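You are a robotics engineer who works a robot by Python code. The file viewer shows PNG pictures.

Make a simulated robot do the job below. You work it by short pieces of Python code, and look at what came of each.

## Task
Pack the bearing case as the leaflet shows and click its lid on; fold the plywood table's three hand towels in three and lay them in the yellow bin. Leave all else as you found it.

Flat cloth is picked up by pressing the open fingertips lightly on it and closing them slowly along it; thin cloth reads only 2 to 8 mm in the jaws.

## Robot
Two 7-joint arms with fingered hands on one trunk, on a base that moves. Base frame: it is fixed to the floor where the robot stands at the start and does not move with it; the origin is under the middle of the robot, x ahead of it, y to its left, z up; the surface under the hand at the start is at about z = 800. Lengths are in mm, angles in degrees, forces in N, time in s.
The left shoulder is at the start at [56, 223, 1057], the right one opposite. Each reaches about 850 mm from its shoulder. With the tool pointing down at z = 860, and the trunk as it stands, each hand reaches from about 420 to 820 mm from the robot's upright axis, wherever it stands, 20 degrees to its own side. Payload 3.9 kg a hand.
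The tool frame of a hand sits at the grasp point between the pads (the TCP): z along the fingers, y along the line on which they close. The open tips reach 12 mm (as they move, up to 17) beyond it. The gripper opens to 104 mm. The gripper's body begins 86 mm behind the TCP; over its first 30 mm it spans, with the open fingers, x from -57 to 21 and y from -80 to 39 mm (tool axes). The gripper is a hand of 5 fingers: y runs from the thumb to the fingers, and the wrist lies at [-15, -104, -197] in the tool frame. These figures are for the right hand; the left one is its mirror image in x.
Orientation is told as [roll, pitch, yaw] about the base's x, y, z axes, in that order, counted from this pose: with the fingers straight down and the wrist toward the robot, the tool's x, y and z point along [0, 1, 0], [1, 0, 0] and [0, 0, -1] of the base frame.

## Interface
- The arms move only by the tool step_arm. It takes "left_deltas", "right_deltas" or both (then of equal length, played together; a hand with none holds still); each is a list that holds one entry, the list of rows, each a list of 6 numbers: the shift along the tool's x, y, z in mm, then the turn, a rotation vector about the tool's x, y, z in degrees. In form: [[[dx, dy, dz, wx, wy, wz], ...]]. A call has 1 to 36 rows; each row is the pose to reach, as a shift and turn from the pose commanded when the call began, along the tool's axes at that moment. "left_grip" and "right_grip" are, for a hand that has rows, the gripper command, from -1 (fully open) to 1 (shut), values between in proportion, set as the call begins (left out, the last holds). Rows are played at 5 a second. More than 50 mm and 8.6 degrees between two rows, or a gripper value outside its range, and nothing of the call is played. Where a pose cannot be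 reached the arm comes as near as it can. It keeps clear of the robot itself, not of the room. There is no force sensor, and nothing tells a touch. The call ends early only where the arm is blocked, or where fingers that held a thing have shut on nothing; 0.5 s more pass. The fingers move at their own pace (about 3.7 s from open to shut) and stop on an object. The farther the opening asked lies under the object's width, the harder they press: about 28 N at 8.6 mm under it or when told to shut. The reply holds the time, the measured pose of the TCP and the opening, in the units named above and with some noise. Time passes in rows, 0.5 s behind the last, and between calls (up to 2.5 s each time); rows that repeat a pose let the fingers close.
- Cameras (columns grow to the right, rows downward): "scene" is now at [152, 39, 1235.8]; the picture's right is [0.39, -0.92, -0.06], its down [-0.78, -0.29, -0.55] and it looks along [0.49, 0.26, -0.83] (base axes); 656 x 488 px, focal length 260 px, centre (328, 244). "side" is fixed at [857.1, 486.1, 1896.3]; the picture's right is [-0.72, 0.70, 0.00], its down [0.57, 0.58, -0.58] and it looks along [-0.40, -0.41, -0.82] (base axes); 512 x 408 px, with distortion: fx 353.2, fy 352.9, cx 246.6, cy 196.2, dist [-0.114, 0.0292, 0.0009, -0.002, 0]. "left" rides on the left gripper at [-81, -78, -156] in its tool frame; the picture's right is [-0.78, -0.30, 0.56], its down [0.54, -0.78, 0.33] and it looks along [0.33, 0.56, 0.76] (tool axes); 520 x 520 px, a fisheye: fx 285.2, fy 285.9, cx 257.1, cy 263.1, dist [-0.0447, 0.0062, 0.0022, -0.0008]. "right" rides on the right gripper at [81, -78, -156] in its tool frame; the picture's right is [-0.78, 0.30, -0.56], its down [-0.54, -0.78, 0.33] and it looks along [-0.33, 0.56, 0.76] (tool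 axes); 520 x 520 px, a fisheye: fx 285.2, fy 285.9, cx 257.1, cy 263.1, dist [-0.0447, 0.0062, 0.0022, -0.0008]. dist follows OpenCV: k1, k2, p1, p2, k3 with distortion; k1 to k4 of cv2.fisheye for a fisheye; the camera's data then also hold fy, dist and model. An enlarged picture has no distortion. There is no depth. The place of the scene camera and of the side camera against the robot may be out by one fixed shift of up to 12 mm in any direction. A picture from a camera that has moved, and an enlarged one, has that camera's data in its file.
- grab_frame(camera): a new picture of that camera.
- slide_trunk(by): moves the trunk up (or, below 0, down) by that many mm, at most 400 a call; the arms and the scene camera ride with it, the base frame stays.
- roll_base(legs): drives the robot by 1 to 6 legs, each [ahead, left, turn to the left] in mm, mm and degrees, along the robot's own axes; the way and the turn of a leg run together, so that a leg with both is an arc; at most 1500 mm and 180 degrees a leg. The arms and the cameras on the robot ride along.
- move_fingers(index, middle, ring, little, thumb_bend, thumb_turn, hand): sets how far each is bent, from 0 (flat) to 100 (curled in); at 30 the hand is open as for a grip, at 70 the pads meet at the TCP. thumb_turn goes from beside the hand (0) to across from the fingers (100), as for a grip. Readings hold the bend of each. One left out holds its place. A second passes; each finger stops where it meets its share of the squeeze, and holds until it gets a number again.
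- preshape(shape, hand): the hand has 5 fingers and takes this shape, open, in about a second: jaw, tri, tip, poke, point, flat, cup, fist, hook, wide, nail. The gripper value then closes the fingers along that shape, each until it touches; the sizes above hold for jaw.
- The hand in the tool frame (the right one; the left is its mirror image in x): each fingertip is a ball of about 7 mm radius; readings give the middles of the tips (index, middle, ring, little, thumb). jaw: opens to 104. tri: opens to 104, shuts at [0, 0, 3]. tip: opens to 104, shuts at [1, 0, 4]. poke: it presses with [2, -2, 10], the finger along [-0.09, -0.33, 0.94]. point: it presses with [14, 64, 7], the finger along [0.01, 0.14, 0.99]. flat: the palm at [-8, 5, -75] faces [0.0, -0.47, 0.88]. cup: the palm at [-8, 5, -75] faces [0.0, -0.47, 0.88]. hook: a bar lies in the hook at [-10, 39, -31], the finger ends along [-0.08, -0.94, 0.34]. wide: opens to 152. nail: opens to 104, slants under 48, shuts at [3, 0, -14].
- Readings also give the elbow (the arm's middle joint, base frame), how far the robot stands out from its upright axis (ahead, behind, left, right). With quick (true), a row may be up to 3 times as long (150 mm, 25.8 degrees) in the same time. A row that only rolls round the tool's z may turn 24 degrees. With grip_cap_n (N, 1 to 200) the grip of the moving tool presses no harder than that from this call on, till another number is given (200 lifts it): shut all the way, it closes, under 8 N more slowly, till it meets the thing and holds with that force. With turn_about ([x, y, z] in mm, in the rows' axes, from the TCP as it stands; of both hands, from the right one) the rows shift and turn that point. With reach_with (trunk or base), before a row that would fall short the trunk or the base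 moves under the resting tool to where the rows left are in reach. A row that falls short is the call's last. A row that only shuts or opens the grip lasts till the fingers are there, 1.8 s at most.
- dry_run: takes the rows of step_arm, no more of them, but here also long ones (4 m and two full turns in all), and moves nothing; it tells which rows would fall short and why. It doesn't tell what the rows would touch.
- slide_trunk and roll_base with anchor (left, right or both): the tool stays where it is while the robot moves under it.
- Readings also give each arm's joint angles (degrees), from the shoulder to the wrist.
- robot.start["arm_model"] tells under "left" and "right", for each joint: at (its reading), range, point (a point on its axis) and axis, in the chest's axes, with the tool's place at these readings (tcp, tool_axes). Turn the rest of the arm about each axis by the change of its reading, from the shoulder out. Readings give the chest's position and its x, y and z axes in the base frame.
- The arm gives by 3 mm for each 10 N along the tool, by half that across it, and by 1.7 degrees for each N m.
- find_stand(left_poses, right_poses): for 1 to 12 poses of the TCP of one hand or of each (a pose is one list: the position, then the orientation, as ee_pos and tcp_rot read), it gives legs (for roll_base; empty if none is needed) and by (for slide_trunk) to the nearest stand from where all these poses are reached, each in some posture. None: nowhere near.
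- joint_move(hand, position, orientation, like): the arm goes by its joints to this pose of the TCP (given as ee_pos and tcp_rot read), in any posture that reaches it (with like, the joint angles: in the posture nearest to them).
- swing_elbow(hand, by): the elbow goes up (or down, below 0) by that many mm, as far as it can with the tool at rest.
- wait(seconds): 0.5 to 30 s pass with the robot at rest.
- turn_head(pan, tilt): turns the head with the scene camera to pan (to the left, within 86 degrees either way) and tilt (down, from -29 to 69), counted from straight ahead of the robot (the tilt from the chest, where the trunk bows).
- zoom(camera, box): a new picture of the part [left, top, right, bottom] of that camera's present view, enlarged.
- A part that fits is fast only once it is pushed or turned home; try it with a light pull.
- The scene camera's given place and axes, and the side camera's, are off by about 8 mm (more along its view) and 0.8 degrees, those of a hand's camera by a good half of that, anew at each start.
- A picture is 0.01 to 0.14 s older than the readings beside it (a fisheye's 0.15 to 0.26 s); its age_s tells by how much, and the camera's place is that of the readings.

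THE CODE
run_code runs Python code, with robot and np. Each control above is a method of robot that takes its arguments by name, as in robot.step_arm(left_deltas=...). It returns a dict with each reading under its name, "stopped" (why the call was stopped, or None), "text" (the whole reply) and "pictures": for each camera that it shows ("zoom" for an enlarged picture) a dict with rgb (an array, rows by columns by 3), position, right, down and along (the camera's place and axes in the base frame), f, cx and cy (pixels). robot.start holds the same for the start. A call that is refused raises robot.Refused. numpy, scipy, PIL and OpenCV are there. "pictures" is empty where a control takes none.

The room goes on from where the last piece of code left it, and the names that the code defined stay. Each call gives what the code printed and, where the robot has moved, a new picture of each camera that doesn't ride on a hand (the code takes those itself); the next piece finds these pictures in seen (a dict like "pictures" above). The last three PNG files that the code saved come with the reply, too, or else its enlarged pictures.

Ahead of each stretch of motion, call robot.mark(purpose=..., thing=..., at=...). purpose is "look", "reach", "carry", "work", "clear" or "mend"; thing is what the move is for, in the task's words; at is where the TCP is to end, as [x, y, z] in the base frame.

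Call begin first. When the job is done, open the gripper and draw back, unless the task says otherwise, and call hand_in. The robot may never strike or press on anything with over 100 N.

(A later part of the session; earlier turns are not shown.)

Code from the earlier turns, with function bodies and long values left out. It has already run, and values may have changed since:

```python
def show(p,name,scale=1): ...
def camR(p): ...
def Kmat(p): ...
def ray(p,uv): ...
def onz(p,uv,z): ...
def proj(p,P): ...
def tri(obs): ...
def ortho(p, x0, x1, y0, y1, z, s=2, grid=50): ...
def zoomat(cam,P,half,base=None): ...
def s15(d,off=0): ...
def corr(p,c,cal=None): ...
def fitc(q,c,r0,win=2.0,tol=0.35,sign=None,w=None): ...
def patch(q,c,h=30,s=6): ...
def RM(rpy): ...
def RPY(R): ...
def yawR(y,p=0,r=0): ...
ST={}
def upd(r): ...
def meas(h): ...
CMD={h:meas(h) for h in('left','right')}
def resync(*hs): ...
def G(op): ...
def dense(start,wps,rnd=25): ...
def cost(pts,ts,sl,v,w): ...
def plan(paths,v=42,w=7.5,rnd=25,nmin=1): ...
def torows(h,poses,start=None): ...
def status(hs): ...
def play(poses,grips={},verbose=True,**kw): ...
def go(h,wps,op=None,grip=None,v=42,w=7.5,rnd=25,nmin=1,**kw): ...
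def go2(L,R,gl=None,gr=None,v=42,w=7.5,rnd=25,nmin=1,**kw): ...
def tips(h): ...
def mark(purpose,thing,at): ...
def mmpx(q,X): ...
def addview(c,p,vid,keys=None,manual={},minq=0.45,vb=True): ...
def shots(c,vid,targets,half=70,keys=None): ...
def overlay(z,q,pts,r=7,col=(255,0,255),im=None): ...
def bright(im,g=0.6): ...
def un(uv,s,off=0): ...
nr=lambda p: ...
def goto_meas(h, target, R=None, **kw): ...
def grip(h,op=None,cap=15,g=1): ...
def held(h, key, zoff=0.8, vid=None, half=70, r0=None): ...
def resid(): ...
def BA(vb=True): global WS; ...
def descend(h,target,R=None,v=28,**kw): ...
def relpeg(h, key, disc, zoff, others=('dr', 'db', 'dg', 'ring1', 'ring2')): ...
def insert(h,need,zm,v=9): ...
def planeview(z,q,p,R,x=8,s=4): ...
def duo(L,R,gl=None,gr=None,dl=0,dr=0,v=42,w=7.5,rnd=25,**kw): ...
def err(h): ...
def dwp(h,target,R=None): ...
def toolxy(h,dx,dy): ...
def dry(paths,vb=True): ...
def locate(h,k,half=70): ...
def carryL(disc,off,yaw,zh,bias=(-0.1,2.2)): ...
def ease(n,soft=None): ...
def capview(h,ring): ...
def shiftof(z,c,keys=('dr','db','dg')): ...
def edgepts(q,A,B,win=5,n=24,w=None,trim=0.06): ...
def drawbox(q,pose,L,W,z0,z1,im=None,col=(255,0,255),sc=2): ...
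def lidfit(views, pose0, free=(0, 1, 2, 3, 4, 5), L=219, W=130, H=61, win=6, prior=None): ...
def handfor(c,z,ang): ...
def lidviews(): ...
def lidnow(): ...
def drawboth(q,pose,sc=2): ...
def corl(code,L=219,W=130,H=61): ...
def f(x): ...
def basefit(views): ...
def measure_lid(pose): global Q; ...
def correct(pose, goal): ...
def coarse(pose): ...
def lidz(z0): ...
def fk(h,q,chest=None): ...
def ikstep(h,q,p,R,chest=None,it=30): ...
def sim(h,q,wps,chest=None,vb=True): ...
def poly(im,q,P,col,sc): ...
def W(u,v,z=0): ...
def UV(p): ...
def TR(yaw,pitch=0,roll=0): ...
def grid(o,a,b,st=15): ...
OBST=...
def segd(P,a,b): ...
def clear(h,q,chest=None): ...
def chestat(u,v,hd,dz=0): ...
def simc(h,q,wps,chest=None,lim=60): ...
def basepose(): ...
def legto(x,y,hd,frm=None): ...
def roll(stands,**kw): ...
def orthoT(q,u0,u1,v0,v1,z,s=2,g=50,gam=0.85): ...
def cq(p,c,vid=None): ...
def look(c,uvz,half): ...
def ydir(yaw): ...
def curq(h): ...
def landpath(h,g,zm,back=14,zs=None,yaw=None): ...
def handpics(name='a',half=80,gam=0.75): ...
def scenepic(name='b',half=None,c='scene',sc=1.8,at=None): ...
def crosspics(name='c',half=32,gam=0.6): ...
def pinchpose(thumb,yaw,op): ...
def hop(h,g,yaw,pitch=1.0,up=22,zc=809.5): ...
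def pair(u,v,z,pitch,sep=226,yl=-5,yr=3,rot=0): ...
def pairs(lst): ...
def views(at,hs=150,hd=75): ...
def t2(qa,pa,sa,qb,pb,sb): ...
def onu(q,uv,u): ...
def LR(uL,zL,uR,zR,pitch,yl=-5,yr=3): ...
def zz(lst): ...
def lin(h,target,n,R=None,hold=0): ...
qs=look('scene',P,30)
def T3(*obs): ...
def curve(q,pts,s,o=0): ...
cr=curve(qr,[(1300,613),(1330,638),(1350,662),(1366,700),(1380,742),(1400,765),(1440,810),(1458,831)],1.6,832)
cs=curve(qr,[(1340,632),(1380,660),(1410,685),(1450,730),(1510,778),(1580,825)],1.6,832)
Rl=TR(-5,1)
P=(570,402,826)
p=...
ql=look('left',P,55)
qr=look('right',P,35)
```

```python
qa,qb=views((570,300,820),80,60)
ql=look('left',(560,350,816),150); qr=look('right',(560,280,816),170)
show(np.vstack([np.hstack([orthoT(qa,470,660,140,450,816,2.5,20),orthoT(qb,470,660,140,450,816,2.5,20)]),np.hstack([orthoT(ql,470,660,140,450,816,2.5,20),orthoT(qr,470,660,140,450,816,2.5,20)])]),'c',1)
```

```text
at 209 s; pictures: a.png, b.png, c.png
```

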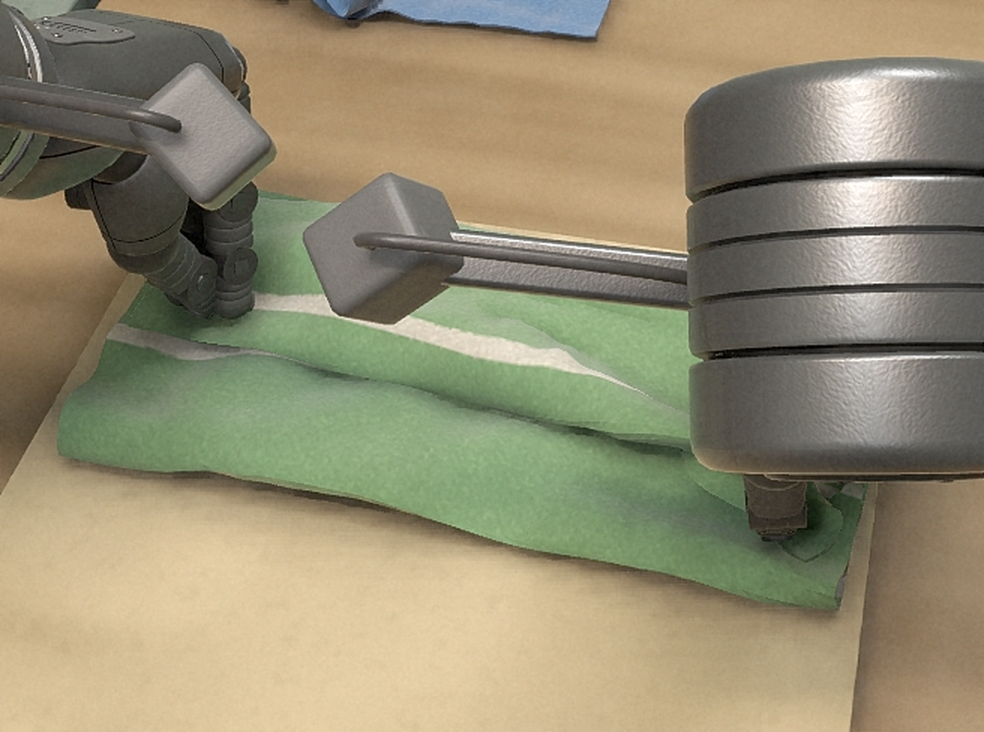

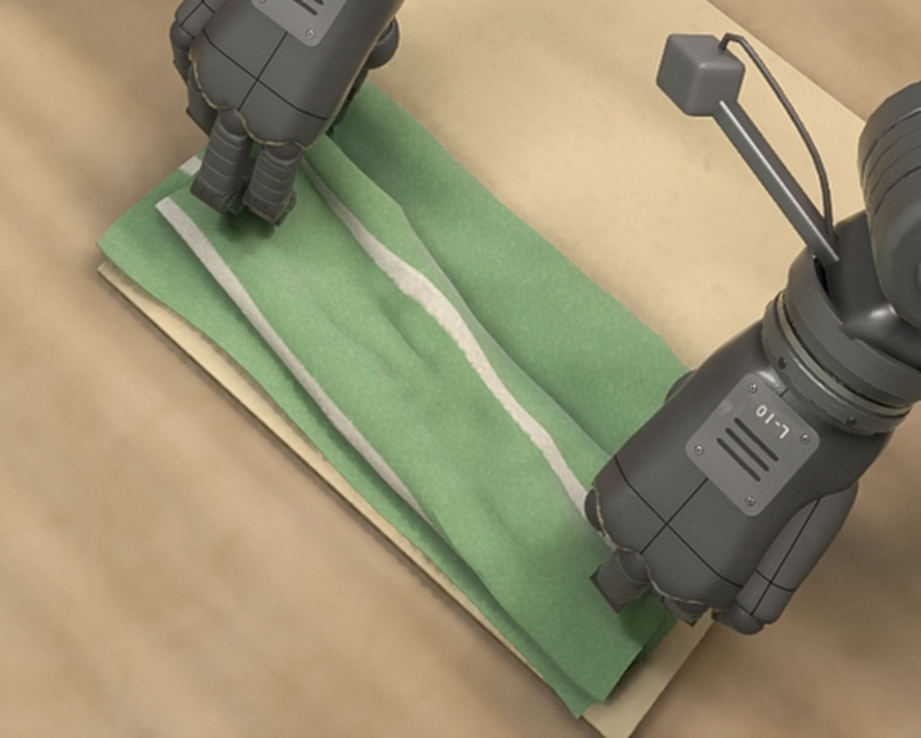

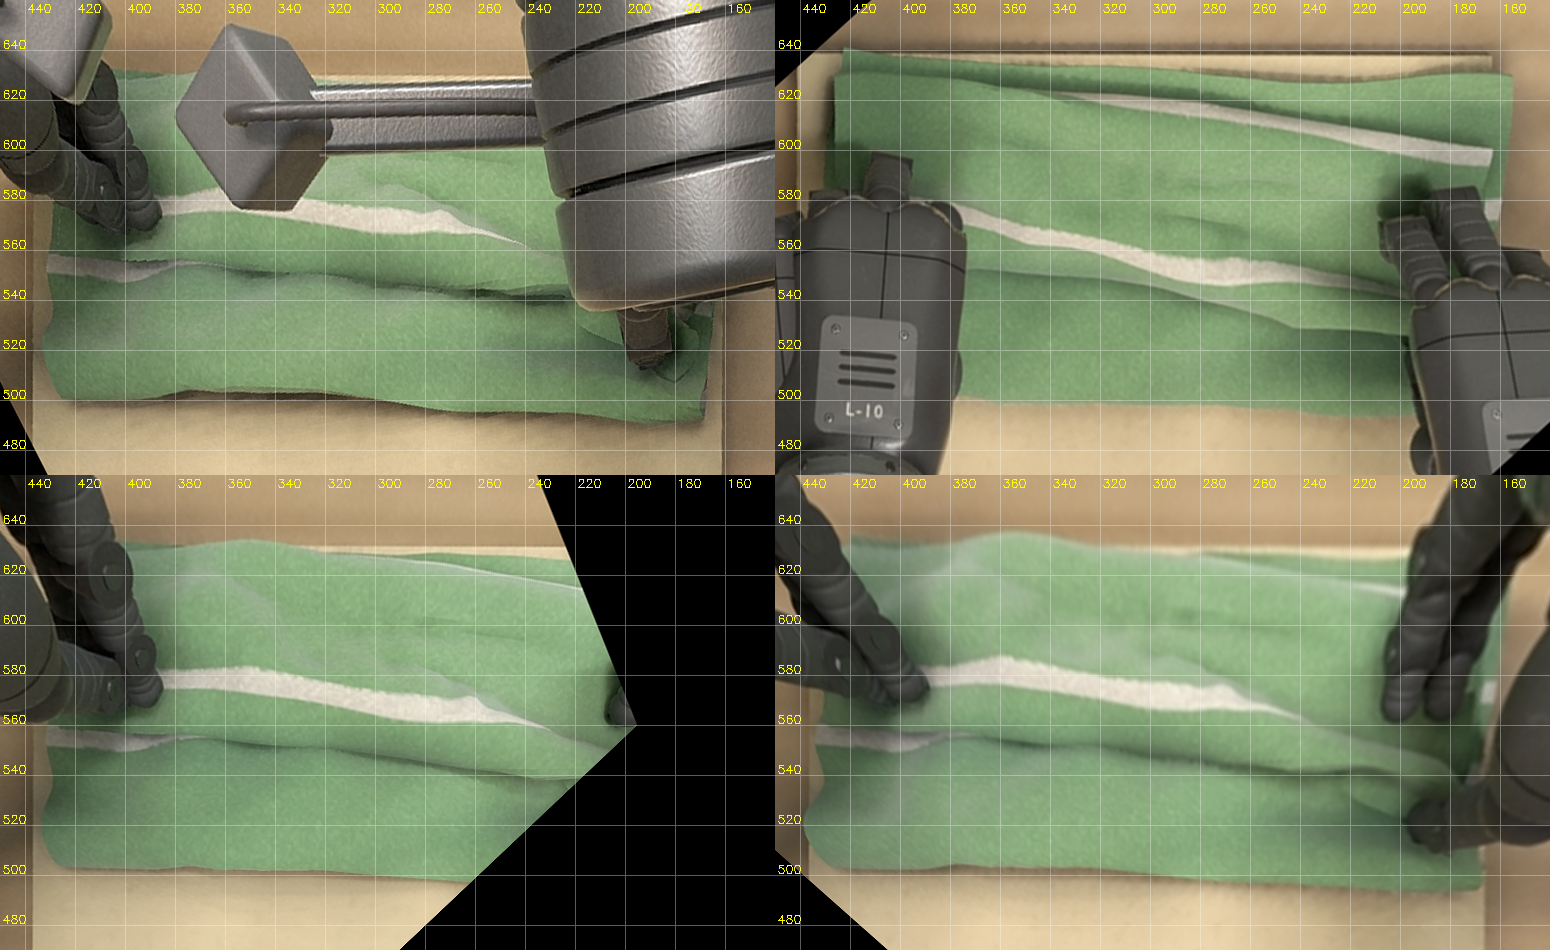

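```python
b1=look('side',(215,775,840),75); show(bright(b1['rgb'],0.9),'a',2)
b2=look('scene',(280,680,840),110); show(bright(b2['rgb'],0.9),'b',1.6)
show(np.hstack([orthoT(b1,50,380,530,1020,877,1.6,20),orthoT(b1,50,380,530,1020,806,1.6,20)]),'c',1)
print(OBST)
```

```text
{'leaflet': array([[ 379.43, -272.82,  805.  ],
       [ 380.43, -287.41,  805.  ],
       [ 381.42, -302.  ,  805.  ],
       ...,
       [ 535.98, -657.83, 1068.  ],
       [ 536.98, -672.41, 1068.  ],
       [ 537.97, -687.  , 1068.  ]], shape=(630, 3)), 'case': array([[ 427.87, -145.23,  875.  ],
       [ 426.88, -130.74,  875.  ],
       [ 425.89, -116.24,  875.  ],
       [ 424.9 , -101.74,  875.  ],
       [ 423.92,  -87.24,  875.  ],
       [ 422.93,  -72.74,  875.  ],
       [ 421.94,  -58.24,  875.  ],
       [ 420.95,  -43.74,  875.  ],
       [ 419.96,  -29.24,  875.  ],
       [ 418.97,  -14.74,  875.  ],
       [ 417.98,   -0.24,  875.  ],
       [ 417.  ,   14.26,  875.  ],
       [ 416.01,   28.76,  875.  ],
       [ 415.02,   43.26,  875.  ],
       [ 414.03,   57.76,  875.  ],
       [ 413.04,   72.26,  875.  ],
       [ 442.28, -144.25,  875.  ],
       [ 441.29, -129.75,  875.  ],
       [ 440.3 , -115.25,  875.  ],
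       [ 439.31, -100.75,  875.  ],
       [ 438.33,  -86.25,  875.  ],
       [ 437.34,  -71.75,  875.  ],
       [ 436.35,  -57.25,  875.  ],
       [ 435.36,  -42.75,  875.  ],
       [ 434.37,  -28.25,  875.  ],
       [ 433.38,  -13.76,  875.  ],
       [ 432.4 ,    0.74,  875.  ],
       [ 431.41,   15.24,  875.  ],
       [ 430.42,   29.74,  875.  ],
       [ 429.43,   44.24,  875.  ],
       [ 428.44,   58.74,  875.  ],
       [ 427.45,   73.24,  875.  ],
       [ 456.69, -143.27,  875.  ],
       [ 455.7 , -128.77,  875.  ],
       [ 454.71, -114.27,  875.  ],
       [ 453.73,  -99.77,  875.  ],
       [ 452.74,  -85.27,  875.  ],
       [ 451.75,  -70.77,  875.  ],
       [ 450.76,  -56.27,  875.  ],
       [ 449.77,  -41.77,  875.  ],
       [ 448.78,  -27.27,  875.  ],
       [ 447.79,  -12.77,  875.  ],
       [ 446.81,    1.73,  875.  ],
       [ 445.82,   16.23,  875.  ],
       [ 444.83,   30.73,  875.  ],
       [ 443.84,   45.23,  875.  ],
       [ 442.85,   59.73,  875.  ],
       [ 441.86,   74.23,  875.  ],
       [ 471.1 , -142.29,  875.  ],
       [ 470.11, -127.79,  875.  ],
       [ 469.13, -113.29,  875.  ],
       [ 468.14,  -98.79,  875.  ],
       [ 467.15,  -84.29,  875.  ],
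       [ 466.16,  -69.79,  875.  ],
       [ 465.17,  -55.29,  875.  ],
       [ 464.18,  -40.79,  875.  ],
       [ 463.19,  -26.29,  875.  ],
       [ 462.21,  -11.79,  875.  ],
       [ 461.22,    2.71,  875.  ],
       [ 460.23,   17.21,  875.  ],
       [ 459.24,   31.71,  875.  ],
       [ 458.25,   46.21,  875.  ],
       [ 457.26,   60.71,  875.  ],
       [ 456.27,   75.21,  875.  ],
       [ 485.51, -141.3 ,  875.  ],
       [ 484.52, -126.81,  875.  ],
       [ 483.54, -112.31,  875.  ],
       [ 482.55,  -97.81,  875.  ],
       [ 481.56,  -83.31,  875.  ],
       [ 480.57,  -68.81,  875.  ],
       [ 479.58,  -54.31,  875.  ],
       [ 478.59,  -39.81,  875.  ],
       [ 477.61,  -25.31,  875.  ],
       [ 476.62,  -10.81,  875.  ],
       [ 475.63,    3.69,  875.  ],
       [ 474.64,   18.19,  875.  ],
       [ 473.65,   32.69,  875.  ],
       [ 472.66,   47.19,  875.  ],
       [ 471.67,   61.69,  875.  ],
       [ 470.69,   76.19,  875.  ],
       [ 499.92, -140.32,  875.  ],
       [ 498.94, -125.82,  875.  ],
       [ 497.95, -111.32,  875.  ],
       [ 496.96,  -96.82,  875.  ],
       [ 495.97,  -82.32,  875.  ],
       [ 494.98,  -67.82,  875.  ],
       [ 493.99,  -53.32,  875.  ],
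       [ 493.  ,  -38.82,  875.  ],
       [ 492.02,  -24.33,  875.  ],
       [ 491.03,   -9.83,  875.  ],
       [ 490.04,    4.67,  875.  ],
       [ 489.05,   19.17,  875.  ],
       [ 488.06,   33.67,  875.  ],
       [ 487.07,   48.17,  875.  ],
       [ 486.09,   62.67,  875.  ],
       [ 485.1 ,   77.17,  875.  ],
       [ 514.33, -139.34,  875.  ],
       [ 513.35, -124.84,  875.  ],
       [ 512.36, -110.34,  875.  ],
       [ 511.37,  -95.84,  875.  ],
       [ 510.38,  -81.34,  875.  ],
       [ 509.39,  -66.84,  875.  ],
       [ 508.4 ,  -52.34,  875.  ],
       [ 507.42,  -37.84,  875.  ],
       [ 506.43,  -23.34,  875.  ],
       [ 505.44,   -8.84,  875.  ],
       [ 504.45,    5.66,  875.  ],
       [ 503.46,   20.16,  875.  ],
       [ 502.47,   34.66,  875.  ],
       [ 501.48,   49.16,  875.  ],
       [ 500.5 ,   63.66,  875.  ],
       [ 499.51,   78.16,  875.  ],
       [ 528.75, -138.36,  875.  ],
       [ 527.76, -123.86,  875.  ],
       [ 526.77, -109.36,  875.  ],
       [ 525.78,  -94.86,  875.  ],
       [ 524.79,  -80.36,  875.  ],
       [ 523.8 ,  -65.86,  875.  ],
       [ 522.82,  -51.36,  875.  ],
       [ 521.83,  -36.86,  875.  ],
       [ 520.84,  -22.36,  875.  ],
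       [ 519.85,   -7.86,  875.  ],
       [ 518.86,    6.64,  875.  ],
       [ 517.87,   21.14,  875.  ],
       [ 516.88,   35.64,  875.  ],
       [ 515.9 ,   50.14,  875.  ],
       [ 514.91,   64.64,  875.  ],
       [ 513.92,   79.14,  875.  ],
       [ 543.16, -137.38,  875.  ],
       [ 542.17, -122.88,  875.  ],
       [ 541.18, -108.38,  875.  ],
       [ 540.19,  -93.88,  875.  ],
       [ 539.2 ,  -79.38,  875.  ],
       [ 538.21,  -64.88,  875.  ],
       [ 537.23,  -50.38,  875.  ],
       [ 536.24,  -35.88,  875.  ],
       [ 535.25,  -21.38,  875.  ],
       [ 534.26,   -6.88,  875.  ],
       [ 533.27,    7.62,  875.  ],
       [ 532.28,   22.12,  875.  ],
       [ 531.3 ,   36.62,  875.  ],
       [ 530.31,   51.12,  875.  ],
       [ 529.32,   65.62,  875.  ],
       [ 528.33,   80.12,  875.  ],
       [ 557.57, -136.39,  875.  ],
       [ 556.58, -121.89,  875.  ],
       [ 555.59, -107.39,  875.  ],
       [ 554.6 ,  -92.89,  875.  ],
       [ 553.61,  -78.39,  875.  ],
       [ 552.63,  -63.89,  875.  ],
       [ 551.64,  -49.39,  875.  ],
       [ 550.65,  -34.89,  875.  ],
       [ 549.66,  -20.4 ,  875.  ],
       [ 548.67,   -5.9 ,  875.  ],
       [ 547.68,    8.6 ,  875.  ],
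       [ 546.69,   23.1 ,  875.  ],
       [ 545.71,   37.6 ,  875.  ],
       [ 544.72,   52.1 ,  875.  ],
       [ 543.73,   66.6 ,  875.  ],
       [ 542.74,   81.1 ,  875.  ],
       [ 479.7 ,  -67.53,  899.  ],
       [ 478.75,  -53.56,  899.  ],
       [ 477.8 ,  -39.59,  899.  ],
       [ 476.85,  -25.63,  899.  ],
       [ 475.9 ,  -11.66,  899.  ],
       [ 474.94,    2.31,  899.  ],
       [ 487.69,  -66.99,  899.  ],
       [ 486.73,  -53.02,  899.  ],
       [ 485.78,  -39.05,  899.  ],
       [ 484.83,  -25.08,  899.  ],
       [ 483.88,  -11.11,  899.  ],
       [ 482.92,    2.85,  899.  ],
       [ 495.67,  -66.44,  899.  ],
       [ 494.71,  -52.47,  899.  ],
       [ 493.76,  -38.51,  899.  ],
       [ 492.81,  -24.54,  899.  ],
       [ 491.86,  -10.57,  899.  ],
       [ 490.91,    3.4 ,  899.  ]]), 'shelf': array([[-102.8 ,  772.8 , 1155.  ],
       [-104.08,  791.5 , 1155.  ],
       [-105.35,  810.21, 1155.  ],
       ...,
       [ 986.78, 1110.19, 1155.  ],
       [ 985.5 , 1128.89, 1155.  ],
       [ 984.22, 1147.6 , 1155.  ]], shape=(969, 3)), 'wall': array([[1109.69, -325.28,  805.  ],
       [1109.69, -325.28,  834.17],
       [1109.69, -325.28,  863.33],
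       ...,
       [1028.08,  871.94, 1446.67],
       [1028.08,  871.94, 1475.83],
       [1028.08,  871.94, 1505.  ]], shape=(1050, 3)), 'bin': array([[  39.73,  564.01,  877.  ],
       [  39.46,  568.  ,  877.  ],
       [  39.19,  571.99,  877.  ],
       ...,
       [ 283.94,  995.69,  877.  ],
       [ 283.39, 1003.64,  877.  ],
       [ 282.85, 1011.58,  877.  ]], shape=(546, 3)), 'bench2': array([[-634.66,  487.96,  880.  ],
       [-636.36,  512.91,  880.  ],
       [-638.06,  537.85,  880.  ],
       ...,
       [ -26.75,  980.45,  880.  ],
       [ -28.45, 1005.39,  880.  ],
       [ -30.15, 1030.34,  880.  ]], shape=(567, 3))}
at 211 s; pictures: a.png, b.png, c.png
```

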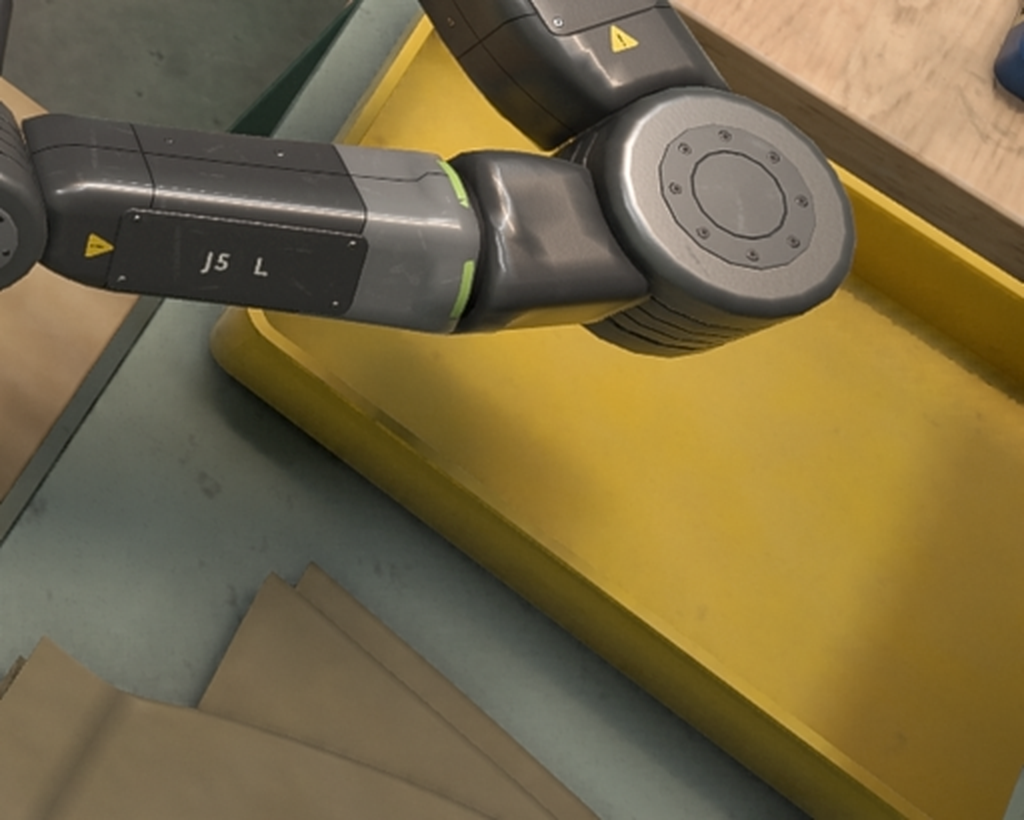

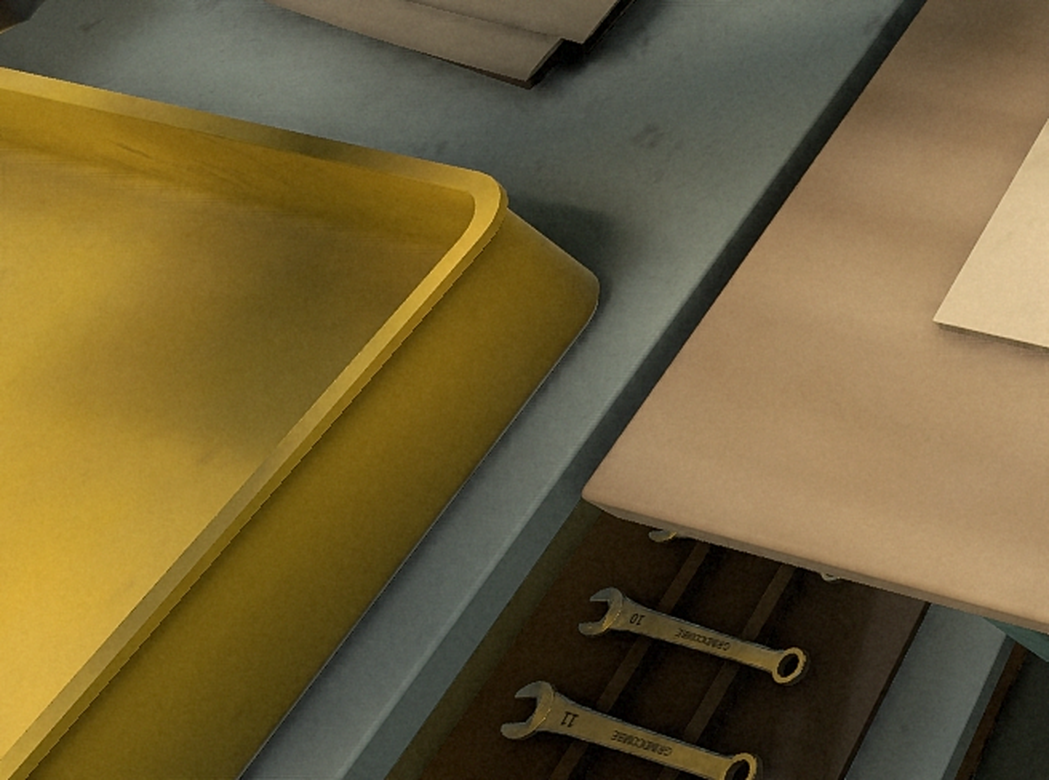

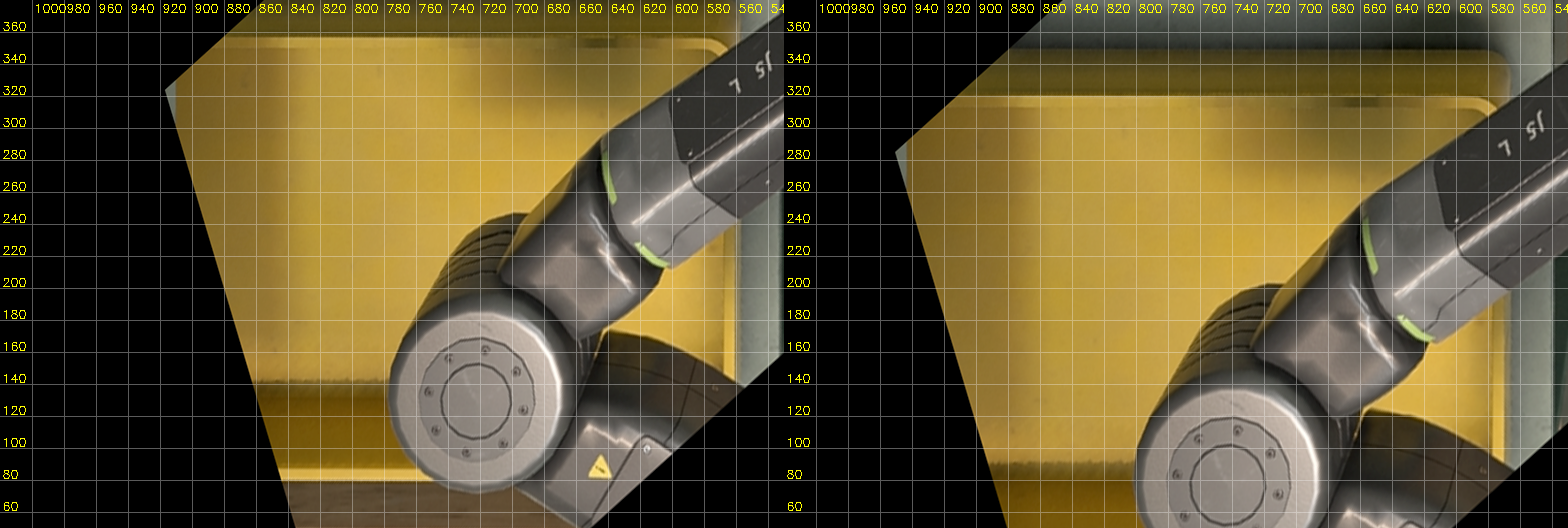

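```python
qL=simc('left',curq('left'),[(W(570,390,860),TR(-15,1)),(W(557,209,850),TR(-90,1)),(W(557,209,818),None if 0 else TR(-90,1)),(W(557,300,940),TR(-70,5)),(W(557,380,1110),TR(0,15))],lim=90)
qR=simc('right',curq('right'),[(W(544,195,860),TR(3,1)),(W(500,-30,960),TR(-10,10))],lim=120)
for hd in (40,55,70):
    print('hd',hd); ch=chestat(56,156,hd,0)
    P,_,_,_=fk('left',qL,ch); Pr,_,_,jr=fk('right',qR,ch); print(UV(P).round(),UV(Pr).round(),clear('right',qR,ch))
    simc('left',qL,[(W(215,625,1110),TR(90,20)),(W(215,625,1030),TR(90,20)),(W(215,745,915),TR(90,30)),(W(215,850,825),TR(90,35)),(W(215,850,815),TR(90,1))],chest=ch,lim=90)
```

```text
l [570. 390. 860.] err 0/0 0 elb [ 274.  664. 1048.] q [ 96  64 -86 118  64 -63  45] {'shelf': (86, 'elbow')}
l [557. 209. 850.] err 0/0 0 elb [ 388.  557. 1025.] q [ 92  36 -82  93 107 -63 -38] {'shelf': (89, 'elbow'), 'bin': (83, 'elbow')}
l [557. 209. 818.] err 0/0 0 elb [ 386.  556. 1010.] q [ 89  36 -83  93 105 -60 -40] {'bin': (68, 'elbow')}
l [557. 300. 940.] err 0/0 0 elb [ 323.  631. 1061.] q [100  54 -77 103 108 -63 -22] {'bin': (72, 'elbow')}
l [ 557.  380. 1110.] err 0/0 0 elb [ 285.  643. 1147.] q [126  57 -78 117  74 -88  59] {'shelf': (59, 'elbow')}
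r [544. 195. 860.] err 0/0 0 elb [ 435. -126. 1093.] q [ 106   14  -97  108 -123   84  -85] {'leaflet': (108, 'elbow'), 'case': (95, 'palm')}
r [500. -30. 960.] err 0/0 0 elb [ 311. -320. 1129.] q [ 120   53  -93  138 -119   93  -87] {'leaflet': (62, 'elbow'), 'case': (34, 'thumb')}
hd 40
[ 296.  649. 1112.] [516. 298. 961.] {'leaflet': (199, 'elbow'), 'case': (153, 'upper'), 'shelf': (435, 'cam'), 'wall': (457, 'elbow'), 'bin': (305, 'thumb'), 'bench2': (436, 'cam')}
l [ 215.  625. 1110.] err 0/0 0 elb [ -62.  610. 1271.] q [ 157   42 -111  124   85 -114  113] {'shelf': (38, 'elbow')}
l [ 215.  625. 1030.] err 0/0 0 elb [ -42.  629. 1248.] q [ 149   42 -116  133   79 -111  126] {}
l [215. 745. 915.] err 0/0 0 elb [ -42.  667. 1178.] q [ 135   48 -137  128   42 -102  129] {'shelf': (44, 'elbow')}
l [215. 850. 825.] err 0/0 0 elb [ -26.  683. 1126.] q [ 121   48 -146  109   25  -87  133] {'shelf': (29, 'elbow'), 'bin': (31, 'cam')}
l [215. 850. 815.] err 0/0 0 elb [ -67.  679. 1139.] q [ 127   54 -139   96   63  -64  100] {'shelf': (29, 'elbow'), 'bin': (36, 'cam')}
hd 55
[ 160.  694. 1112.] [463. 413. 961.] {'leaflet': (333, 'upper'), 'case': (159, 'upper'), 'shelf': (356, 'cam'), 'wall': (422, 'elbow'), 'bin': (189, 'fing'), 'bench2': (365, 'cam')}
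l [ 215.  625. 1110.] err 0/0 0 elb [ -72.  592. 1253.] q [ 140   28  -95  114   76 -113  108] {'shelf': (58, 'fing')}
l [ 215.  625. 1030.] err 0/0 0 elb [ -59.  611. 1222.] q [ 133   28 -100  122   71 -111  118] {}
l [215. 745. 915.] err 0/0 0 elb [ -65.  642. 1153.] q [ 121   32 -120  116   40  -99  121] {'shelf': (66, 'elbow')}
l [215. 850. 825.] err 0/0 0 elb [ -53.  654. 1094.] q [ 109   31 -128   96   24  -84  124] {'shelf': (63, 'elbow'), 'bin': (31, 'cam'), 'bench2': (81, 'fore')}
l [215. 850. 815.] err 0/0 0 elb [ -74.  654. 1106.] q [ 111   34 -118   80   63  -66   91] {'shelf': (65, 'elbow'), 'bin': (36, 'cam'), 'bench2': (87, 'fore')}
hd 70
[  17.  702. 1112.] [383. 509. 961.] {'leaflet': (414, 'upper'), 'case': (182, 'upper'), 'shelf': (264, 'palm'), 'wall': (424, 'elbow'), 'bin': (88, 'fing'), 'bench2': (297, 'cam')}
l [ 215.  625. 1110.] err 0/0 0 elb [ -84.  561. 1229.] q [ 131   12  -85  102   67 -111  100] {'shelf': (48, 'fing')}
l [ 215.  625. 1030.] err 0/0 0 elb [ -78.  579. 1193.] q [ 124   12  -91  110   62 -110  109] {}
l [215. 745. 915.] err 0/0 0 elb [ -85.  603. 1124.] q [ 112   15 -109  102   36  -95  112] {}
l [215. 850. 825.] err 0/0 0 elb [ -69.  608. 1060.] q [ 101   12 -118   79   22  -78  114] {'bin': (31, 'cam'), 'bench2': (67, 'fore')}
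l [215. 850. 815.] err 0/0 0 elb [ -65.  607. 1066.] q [ 102   12 -105   60   62  -67   78] {'shelf': (87, 'wrist'), 'bin': (36, 'cam'), 'bench2': (73, 'fore')}
at 211 s; pictures: none, as the robot has not moved
```

```python
mark('reach','green hand towel',W(557,212,850))
Rw=[(W(544,195,868),TR(3,1)),(W(525,90,965),TR(-3,6)),(W(500,-25,975),TR(-10,10))]
Lw=[(W(571,400,868),TR(-10,1)),(W(560,300,880),TR(-55,1)),(W(557,212,856),TR(-90,1))]
r=duo(Lw,Rw,gl=G(45),gr=None,dl=0,v=40,w=8)
qa,qb=views((570,300,820),80,60)
ql=look('left',(557,230,816),170)
show(np.hstack([orthoT(qa,470,660,130,450,815,2.2,20),orthoT(qb,470,660,130,450,815,2.2,20)]),'b',1)
show(np.hstack([bright(ql['rgb'],0.8),orthoT(ql,470,660,120,310,815,520/190,20)[:520]]) if orthoT(ql,470,660,120,310,815,520/190,20).shape[0]>=520 else bright(ql['rgb'],0.8),'c',1.5)
```

```text
left pos [540.6 247.8 857.5] rot [  0.2  -0.6 -86. ] err [-0.69 -1.59  1.5 ] open 44.0 elbow [347.0, 582.0, 1027.0] t 215.4
right pos [500.4   7.7 975.7] rot [ 0.1 -9.9 -5.7] err [-0.14 -1.37  0.7 ] open 30.0 elbow [333.0, -295.0, 1132.0] t 215.4
at 215 s; pictures: scene, side, a.png, b.png, c.png
```

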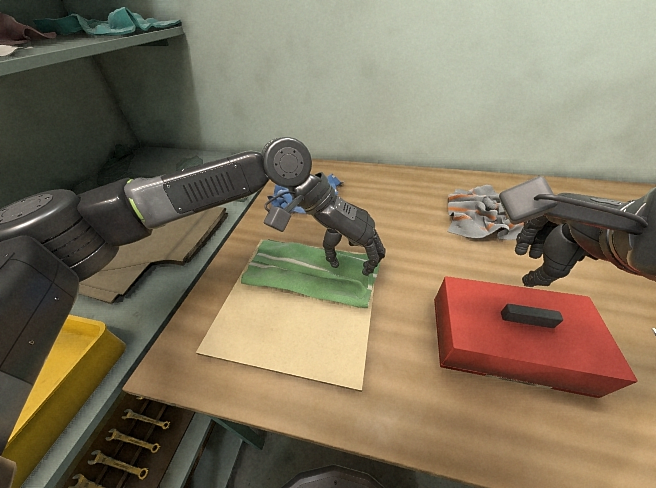

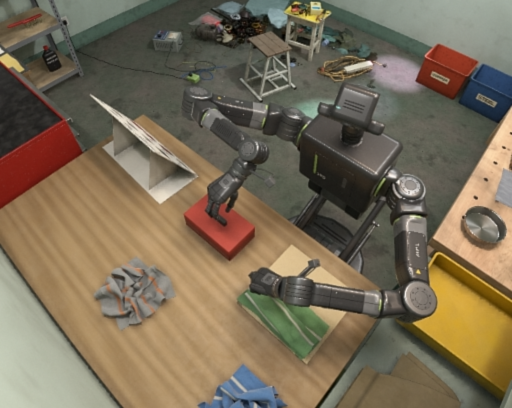

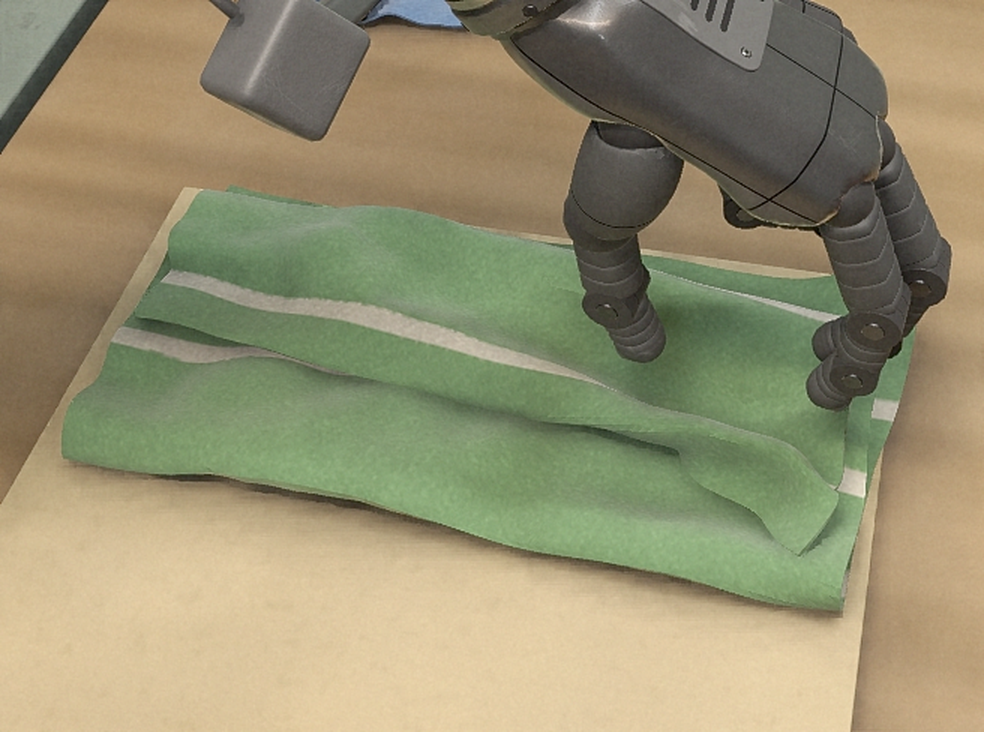

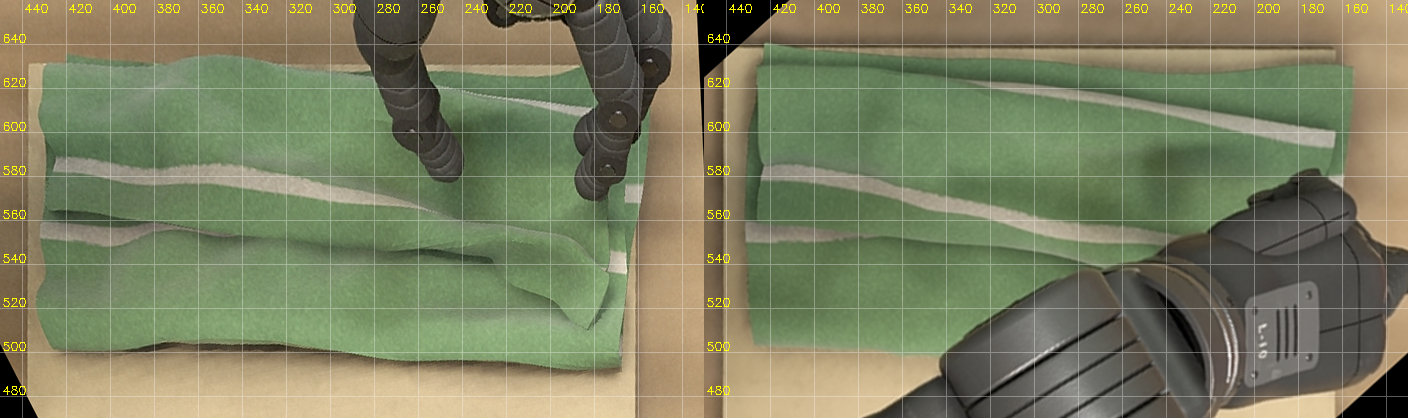

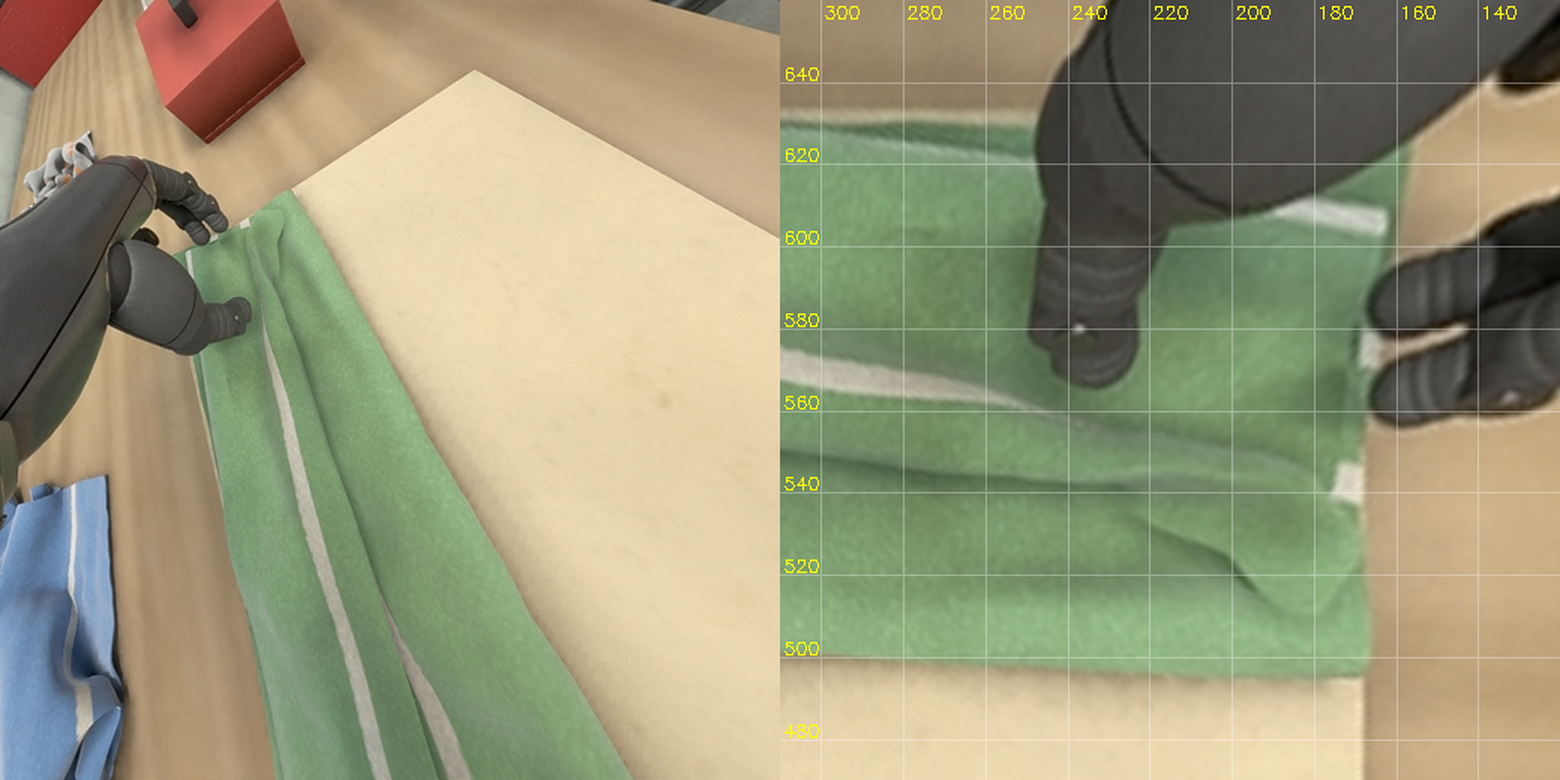

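```python
Rl=TR(-90,1)
r=go('left',[(W(562,217,835),Rl),(W(562,217,818),Rl)],v=16,rnd=5)
print([UV(t).round(1) for t in tips('left')[[0,1,4]]])
r=grip('left',op=18,cap=7)
qa=look('scene',(562,217,822),40); show(bright(qa['rgb'],0.8),'a',1.3)
ql=look('left',(562,217,822),70); show(bright(ql['rgb'],0.8),'b',1.5)
```

```text
left pos [545.9 253.7 821.9] rot [  0.2  -0.6 -86. ] err [-0.04 -1.02  3.9 ] open 46.2 elbow [345.0, 583.0, 1013.0] t 217.1
[array([553.1, 186.8, 818. ]), array([571.3, 186.4, 818.8]), array([561.4, 246.9, 819.9])]
left pos [545.7 252.9 820.8] rot [  0.2  -0.8 -86. ] err [-0.24 -1.82  2.8 ] open 19.6 elbow [344.0, 583.0, 1012.0] t 218.6
[[-8.6, 13.5, 3.0], [8.3, 13.0, 2.8], [24.9, -7.3, -60.2], [36.0, -6.9, -67.4], [-0.3, -10.8, 1.4]]
at 219 s; pictures: scene, side, a.png, b.png
```

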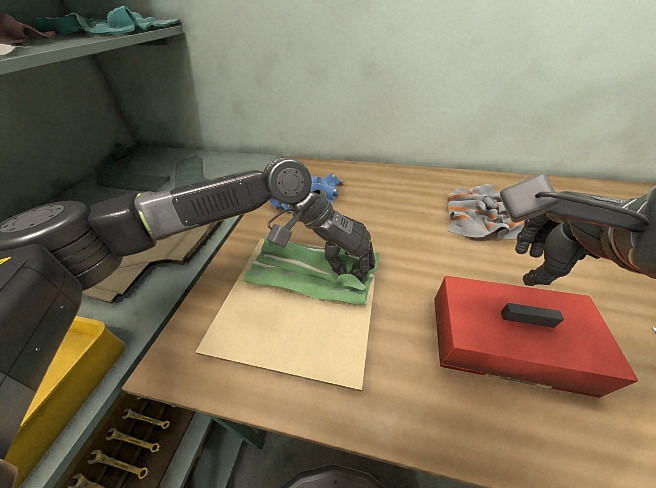

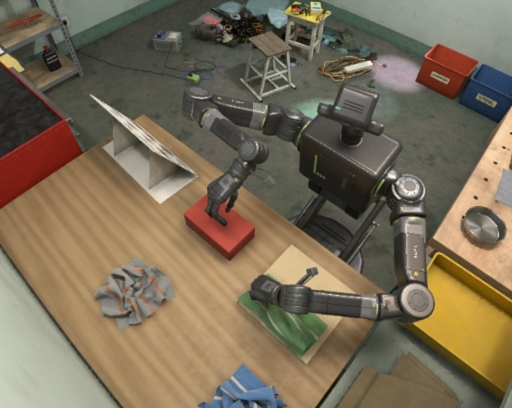

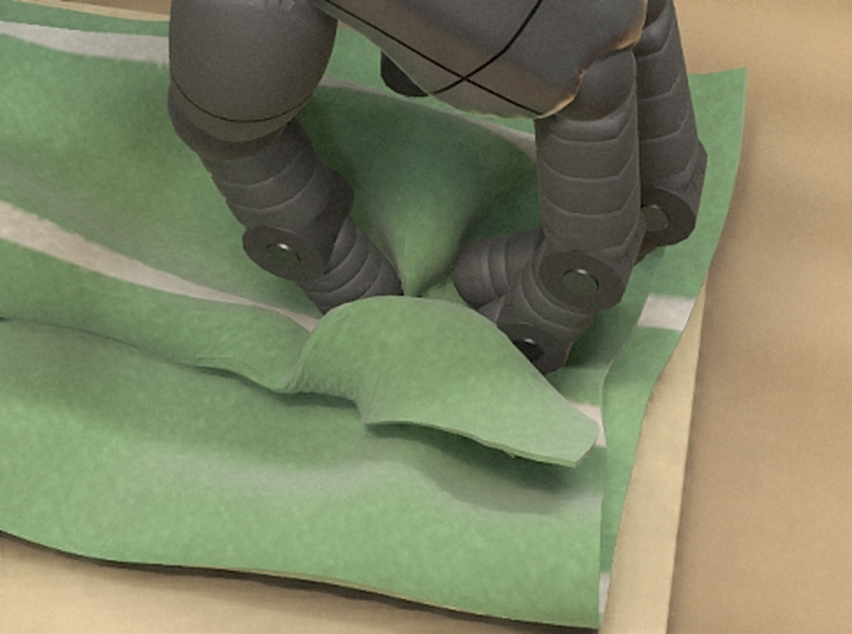

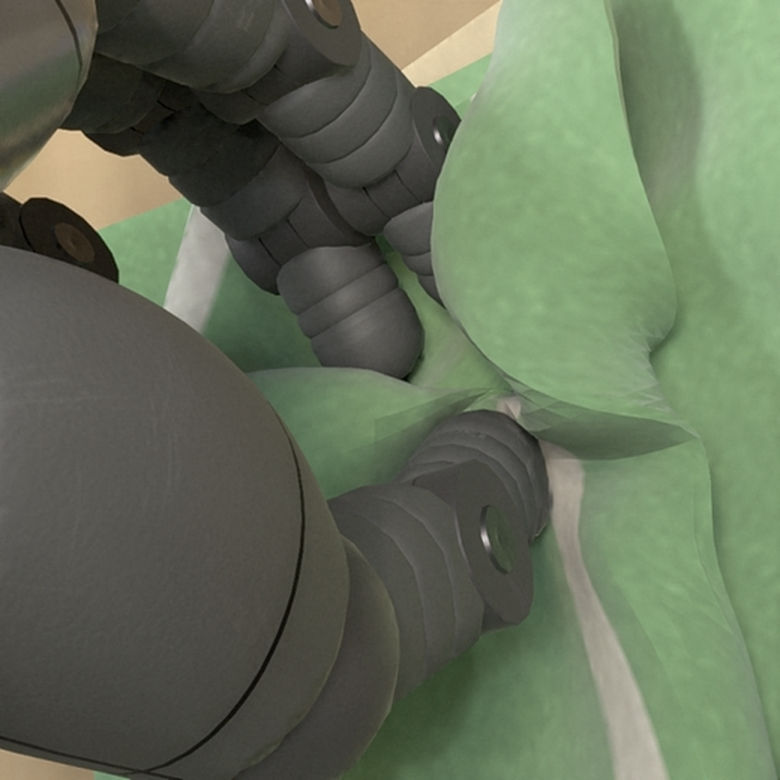

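```python
qa,qb=views((570,300,820),80,60)
show(np.hstack([orthoT(qa,470,660,130,450,815,2.2,20),orthoT(qb,470,660,130,450,815,2.2,20)]),'b',1)
qr=look('right',(560,220,820),50); show(bright(qr['rgb'],0.8),'c',1.6)
```

```text
at 219 s; pictures: a.png, b.png, c.png
```

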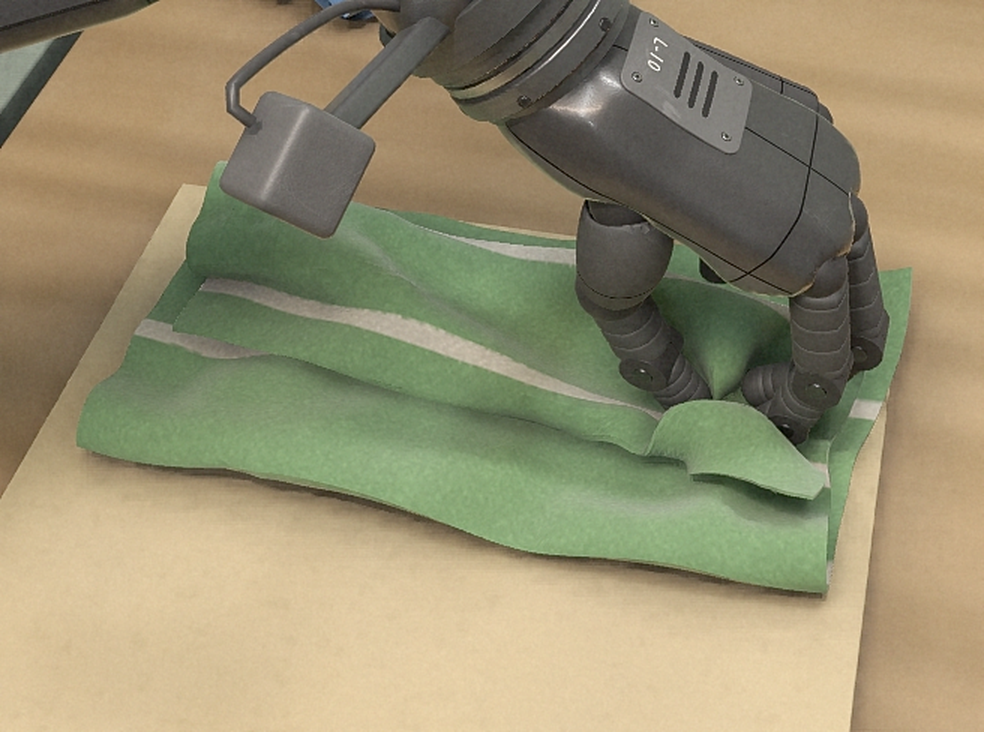

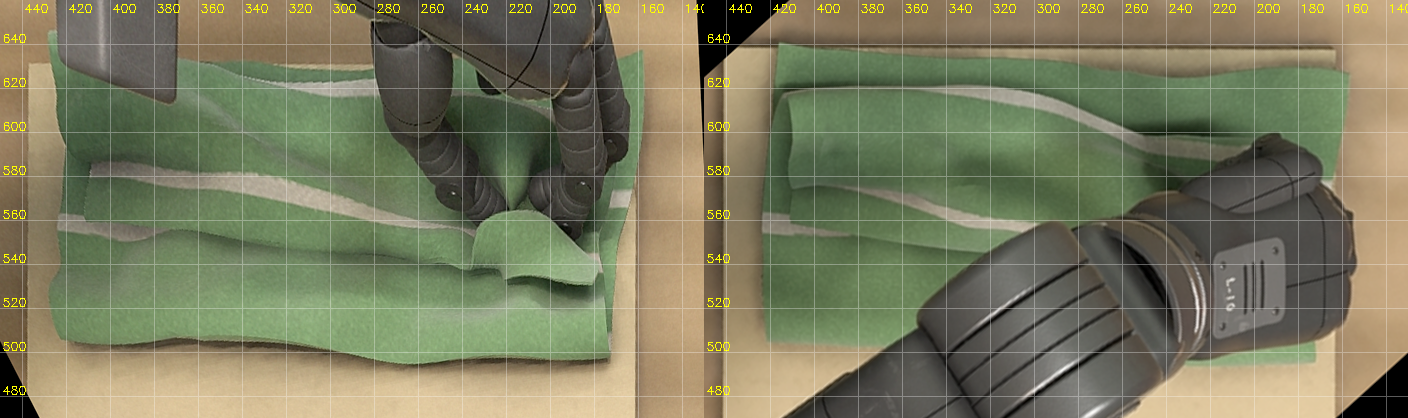

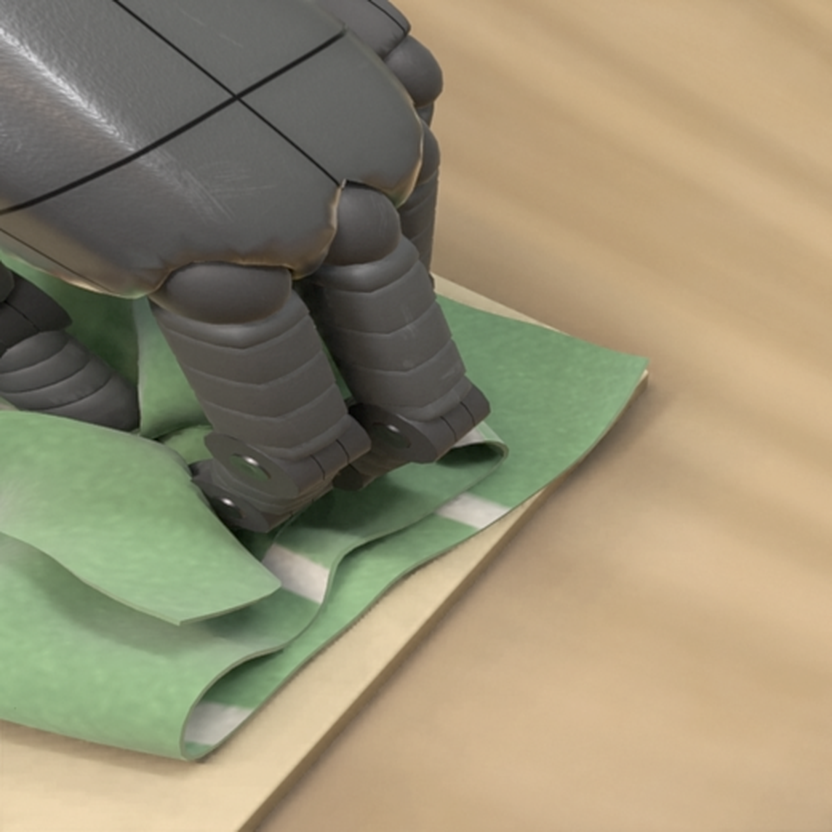

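```python
mark('mend','green hand towel',W(580,300,850))
r=play({'left':[CMD['left']]*5},{'left':G(46)},grip_cap_n=20)
Lw=[(W(562,217,850),TR(-88,1)),(W(575,320,868),TR(-45,1)),(W(588,404,852),TR(-8,1))]
Rw=[(W(520,70,965),TR(-3,6)),(W(560,180,890),TR(5,1)),(W(568,197,852),TR(5,1))]
r=duo(Lw,Rw,gl=G(46),gr=G(46),dr=4,v=40,w=8)
qa,qb=views((570,300,820),80,60)
show(np.hstack([orthoT(qa,470,660,130,450,815,2.2,20),orthoT(qb,470,660,130,450,815,2.2,20)]),'b',1)
handpics('c',110)
```

```text
left pos [545.7 252.7 821.3] rot [  0.2  -0.9 -86. ] err [-0.24 -2.02  3.3 ] open 29.2 elbow [344.0, 583.0, 1012.0] t 220.8
left pos [559.5 441.  854.4] rot [ 0.1 -1.1 -4.5] err [ 0.34 -2.06  2.4 ] open 45.1 elbow [236.0, 677.0, 1050.0] t 225.1
right pos [552.9 233.9 853.2] rot [ 0.  -1.   9.2] err [-0.39 -1.28  1.2 ] open 44.0 elbow [441.0, -101.0, 1085.0] t 225.1
at 225 s; pictures: scene, side, a.png, b.png, c.png
```

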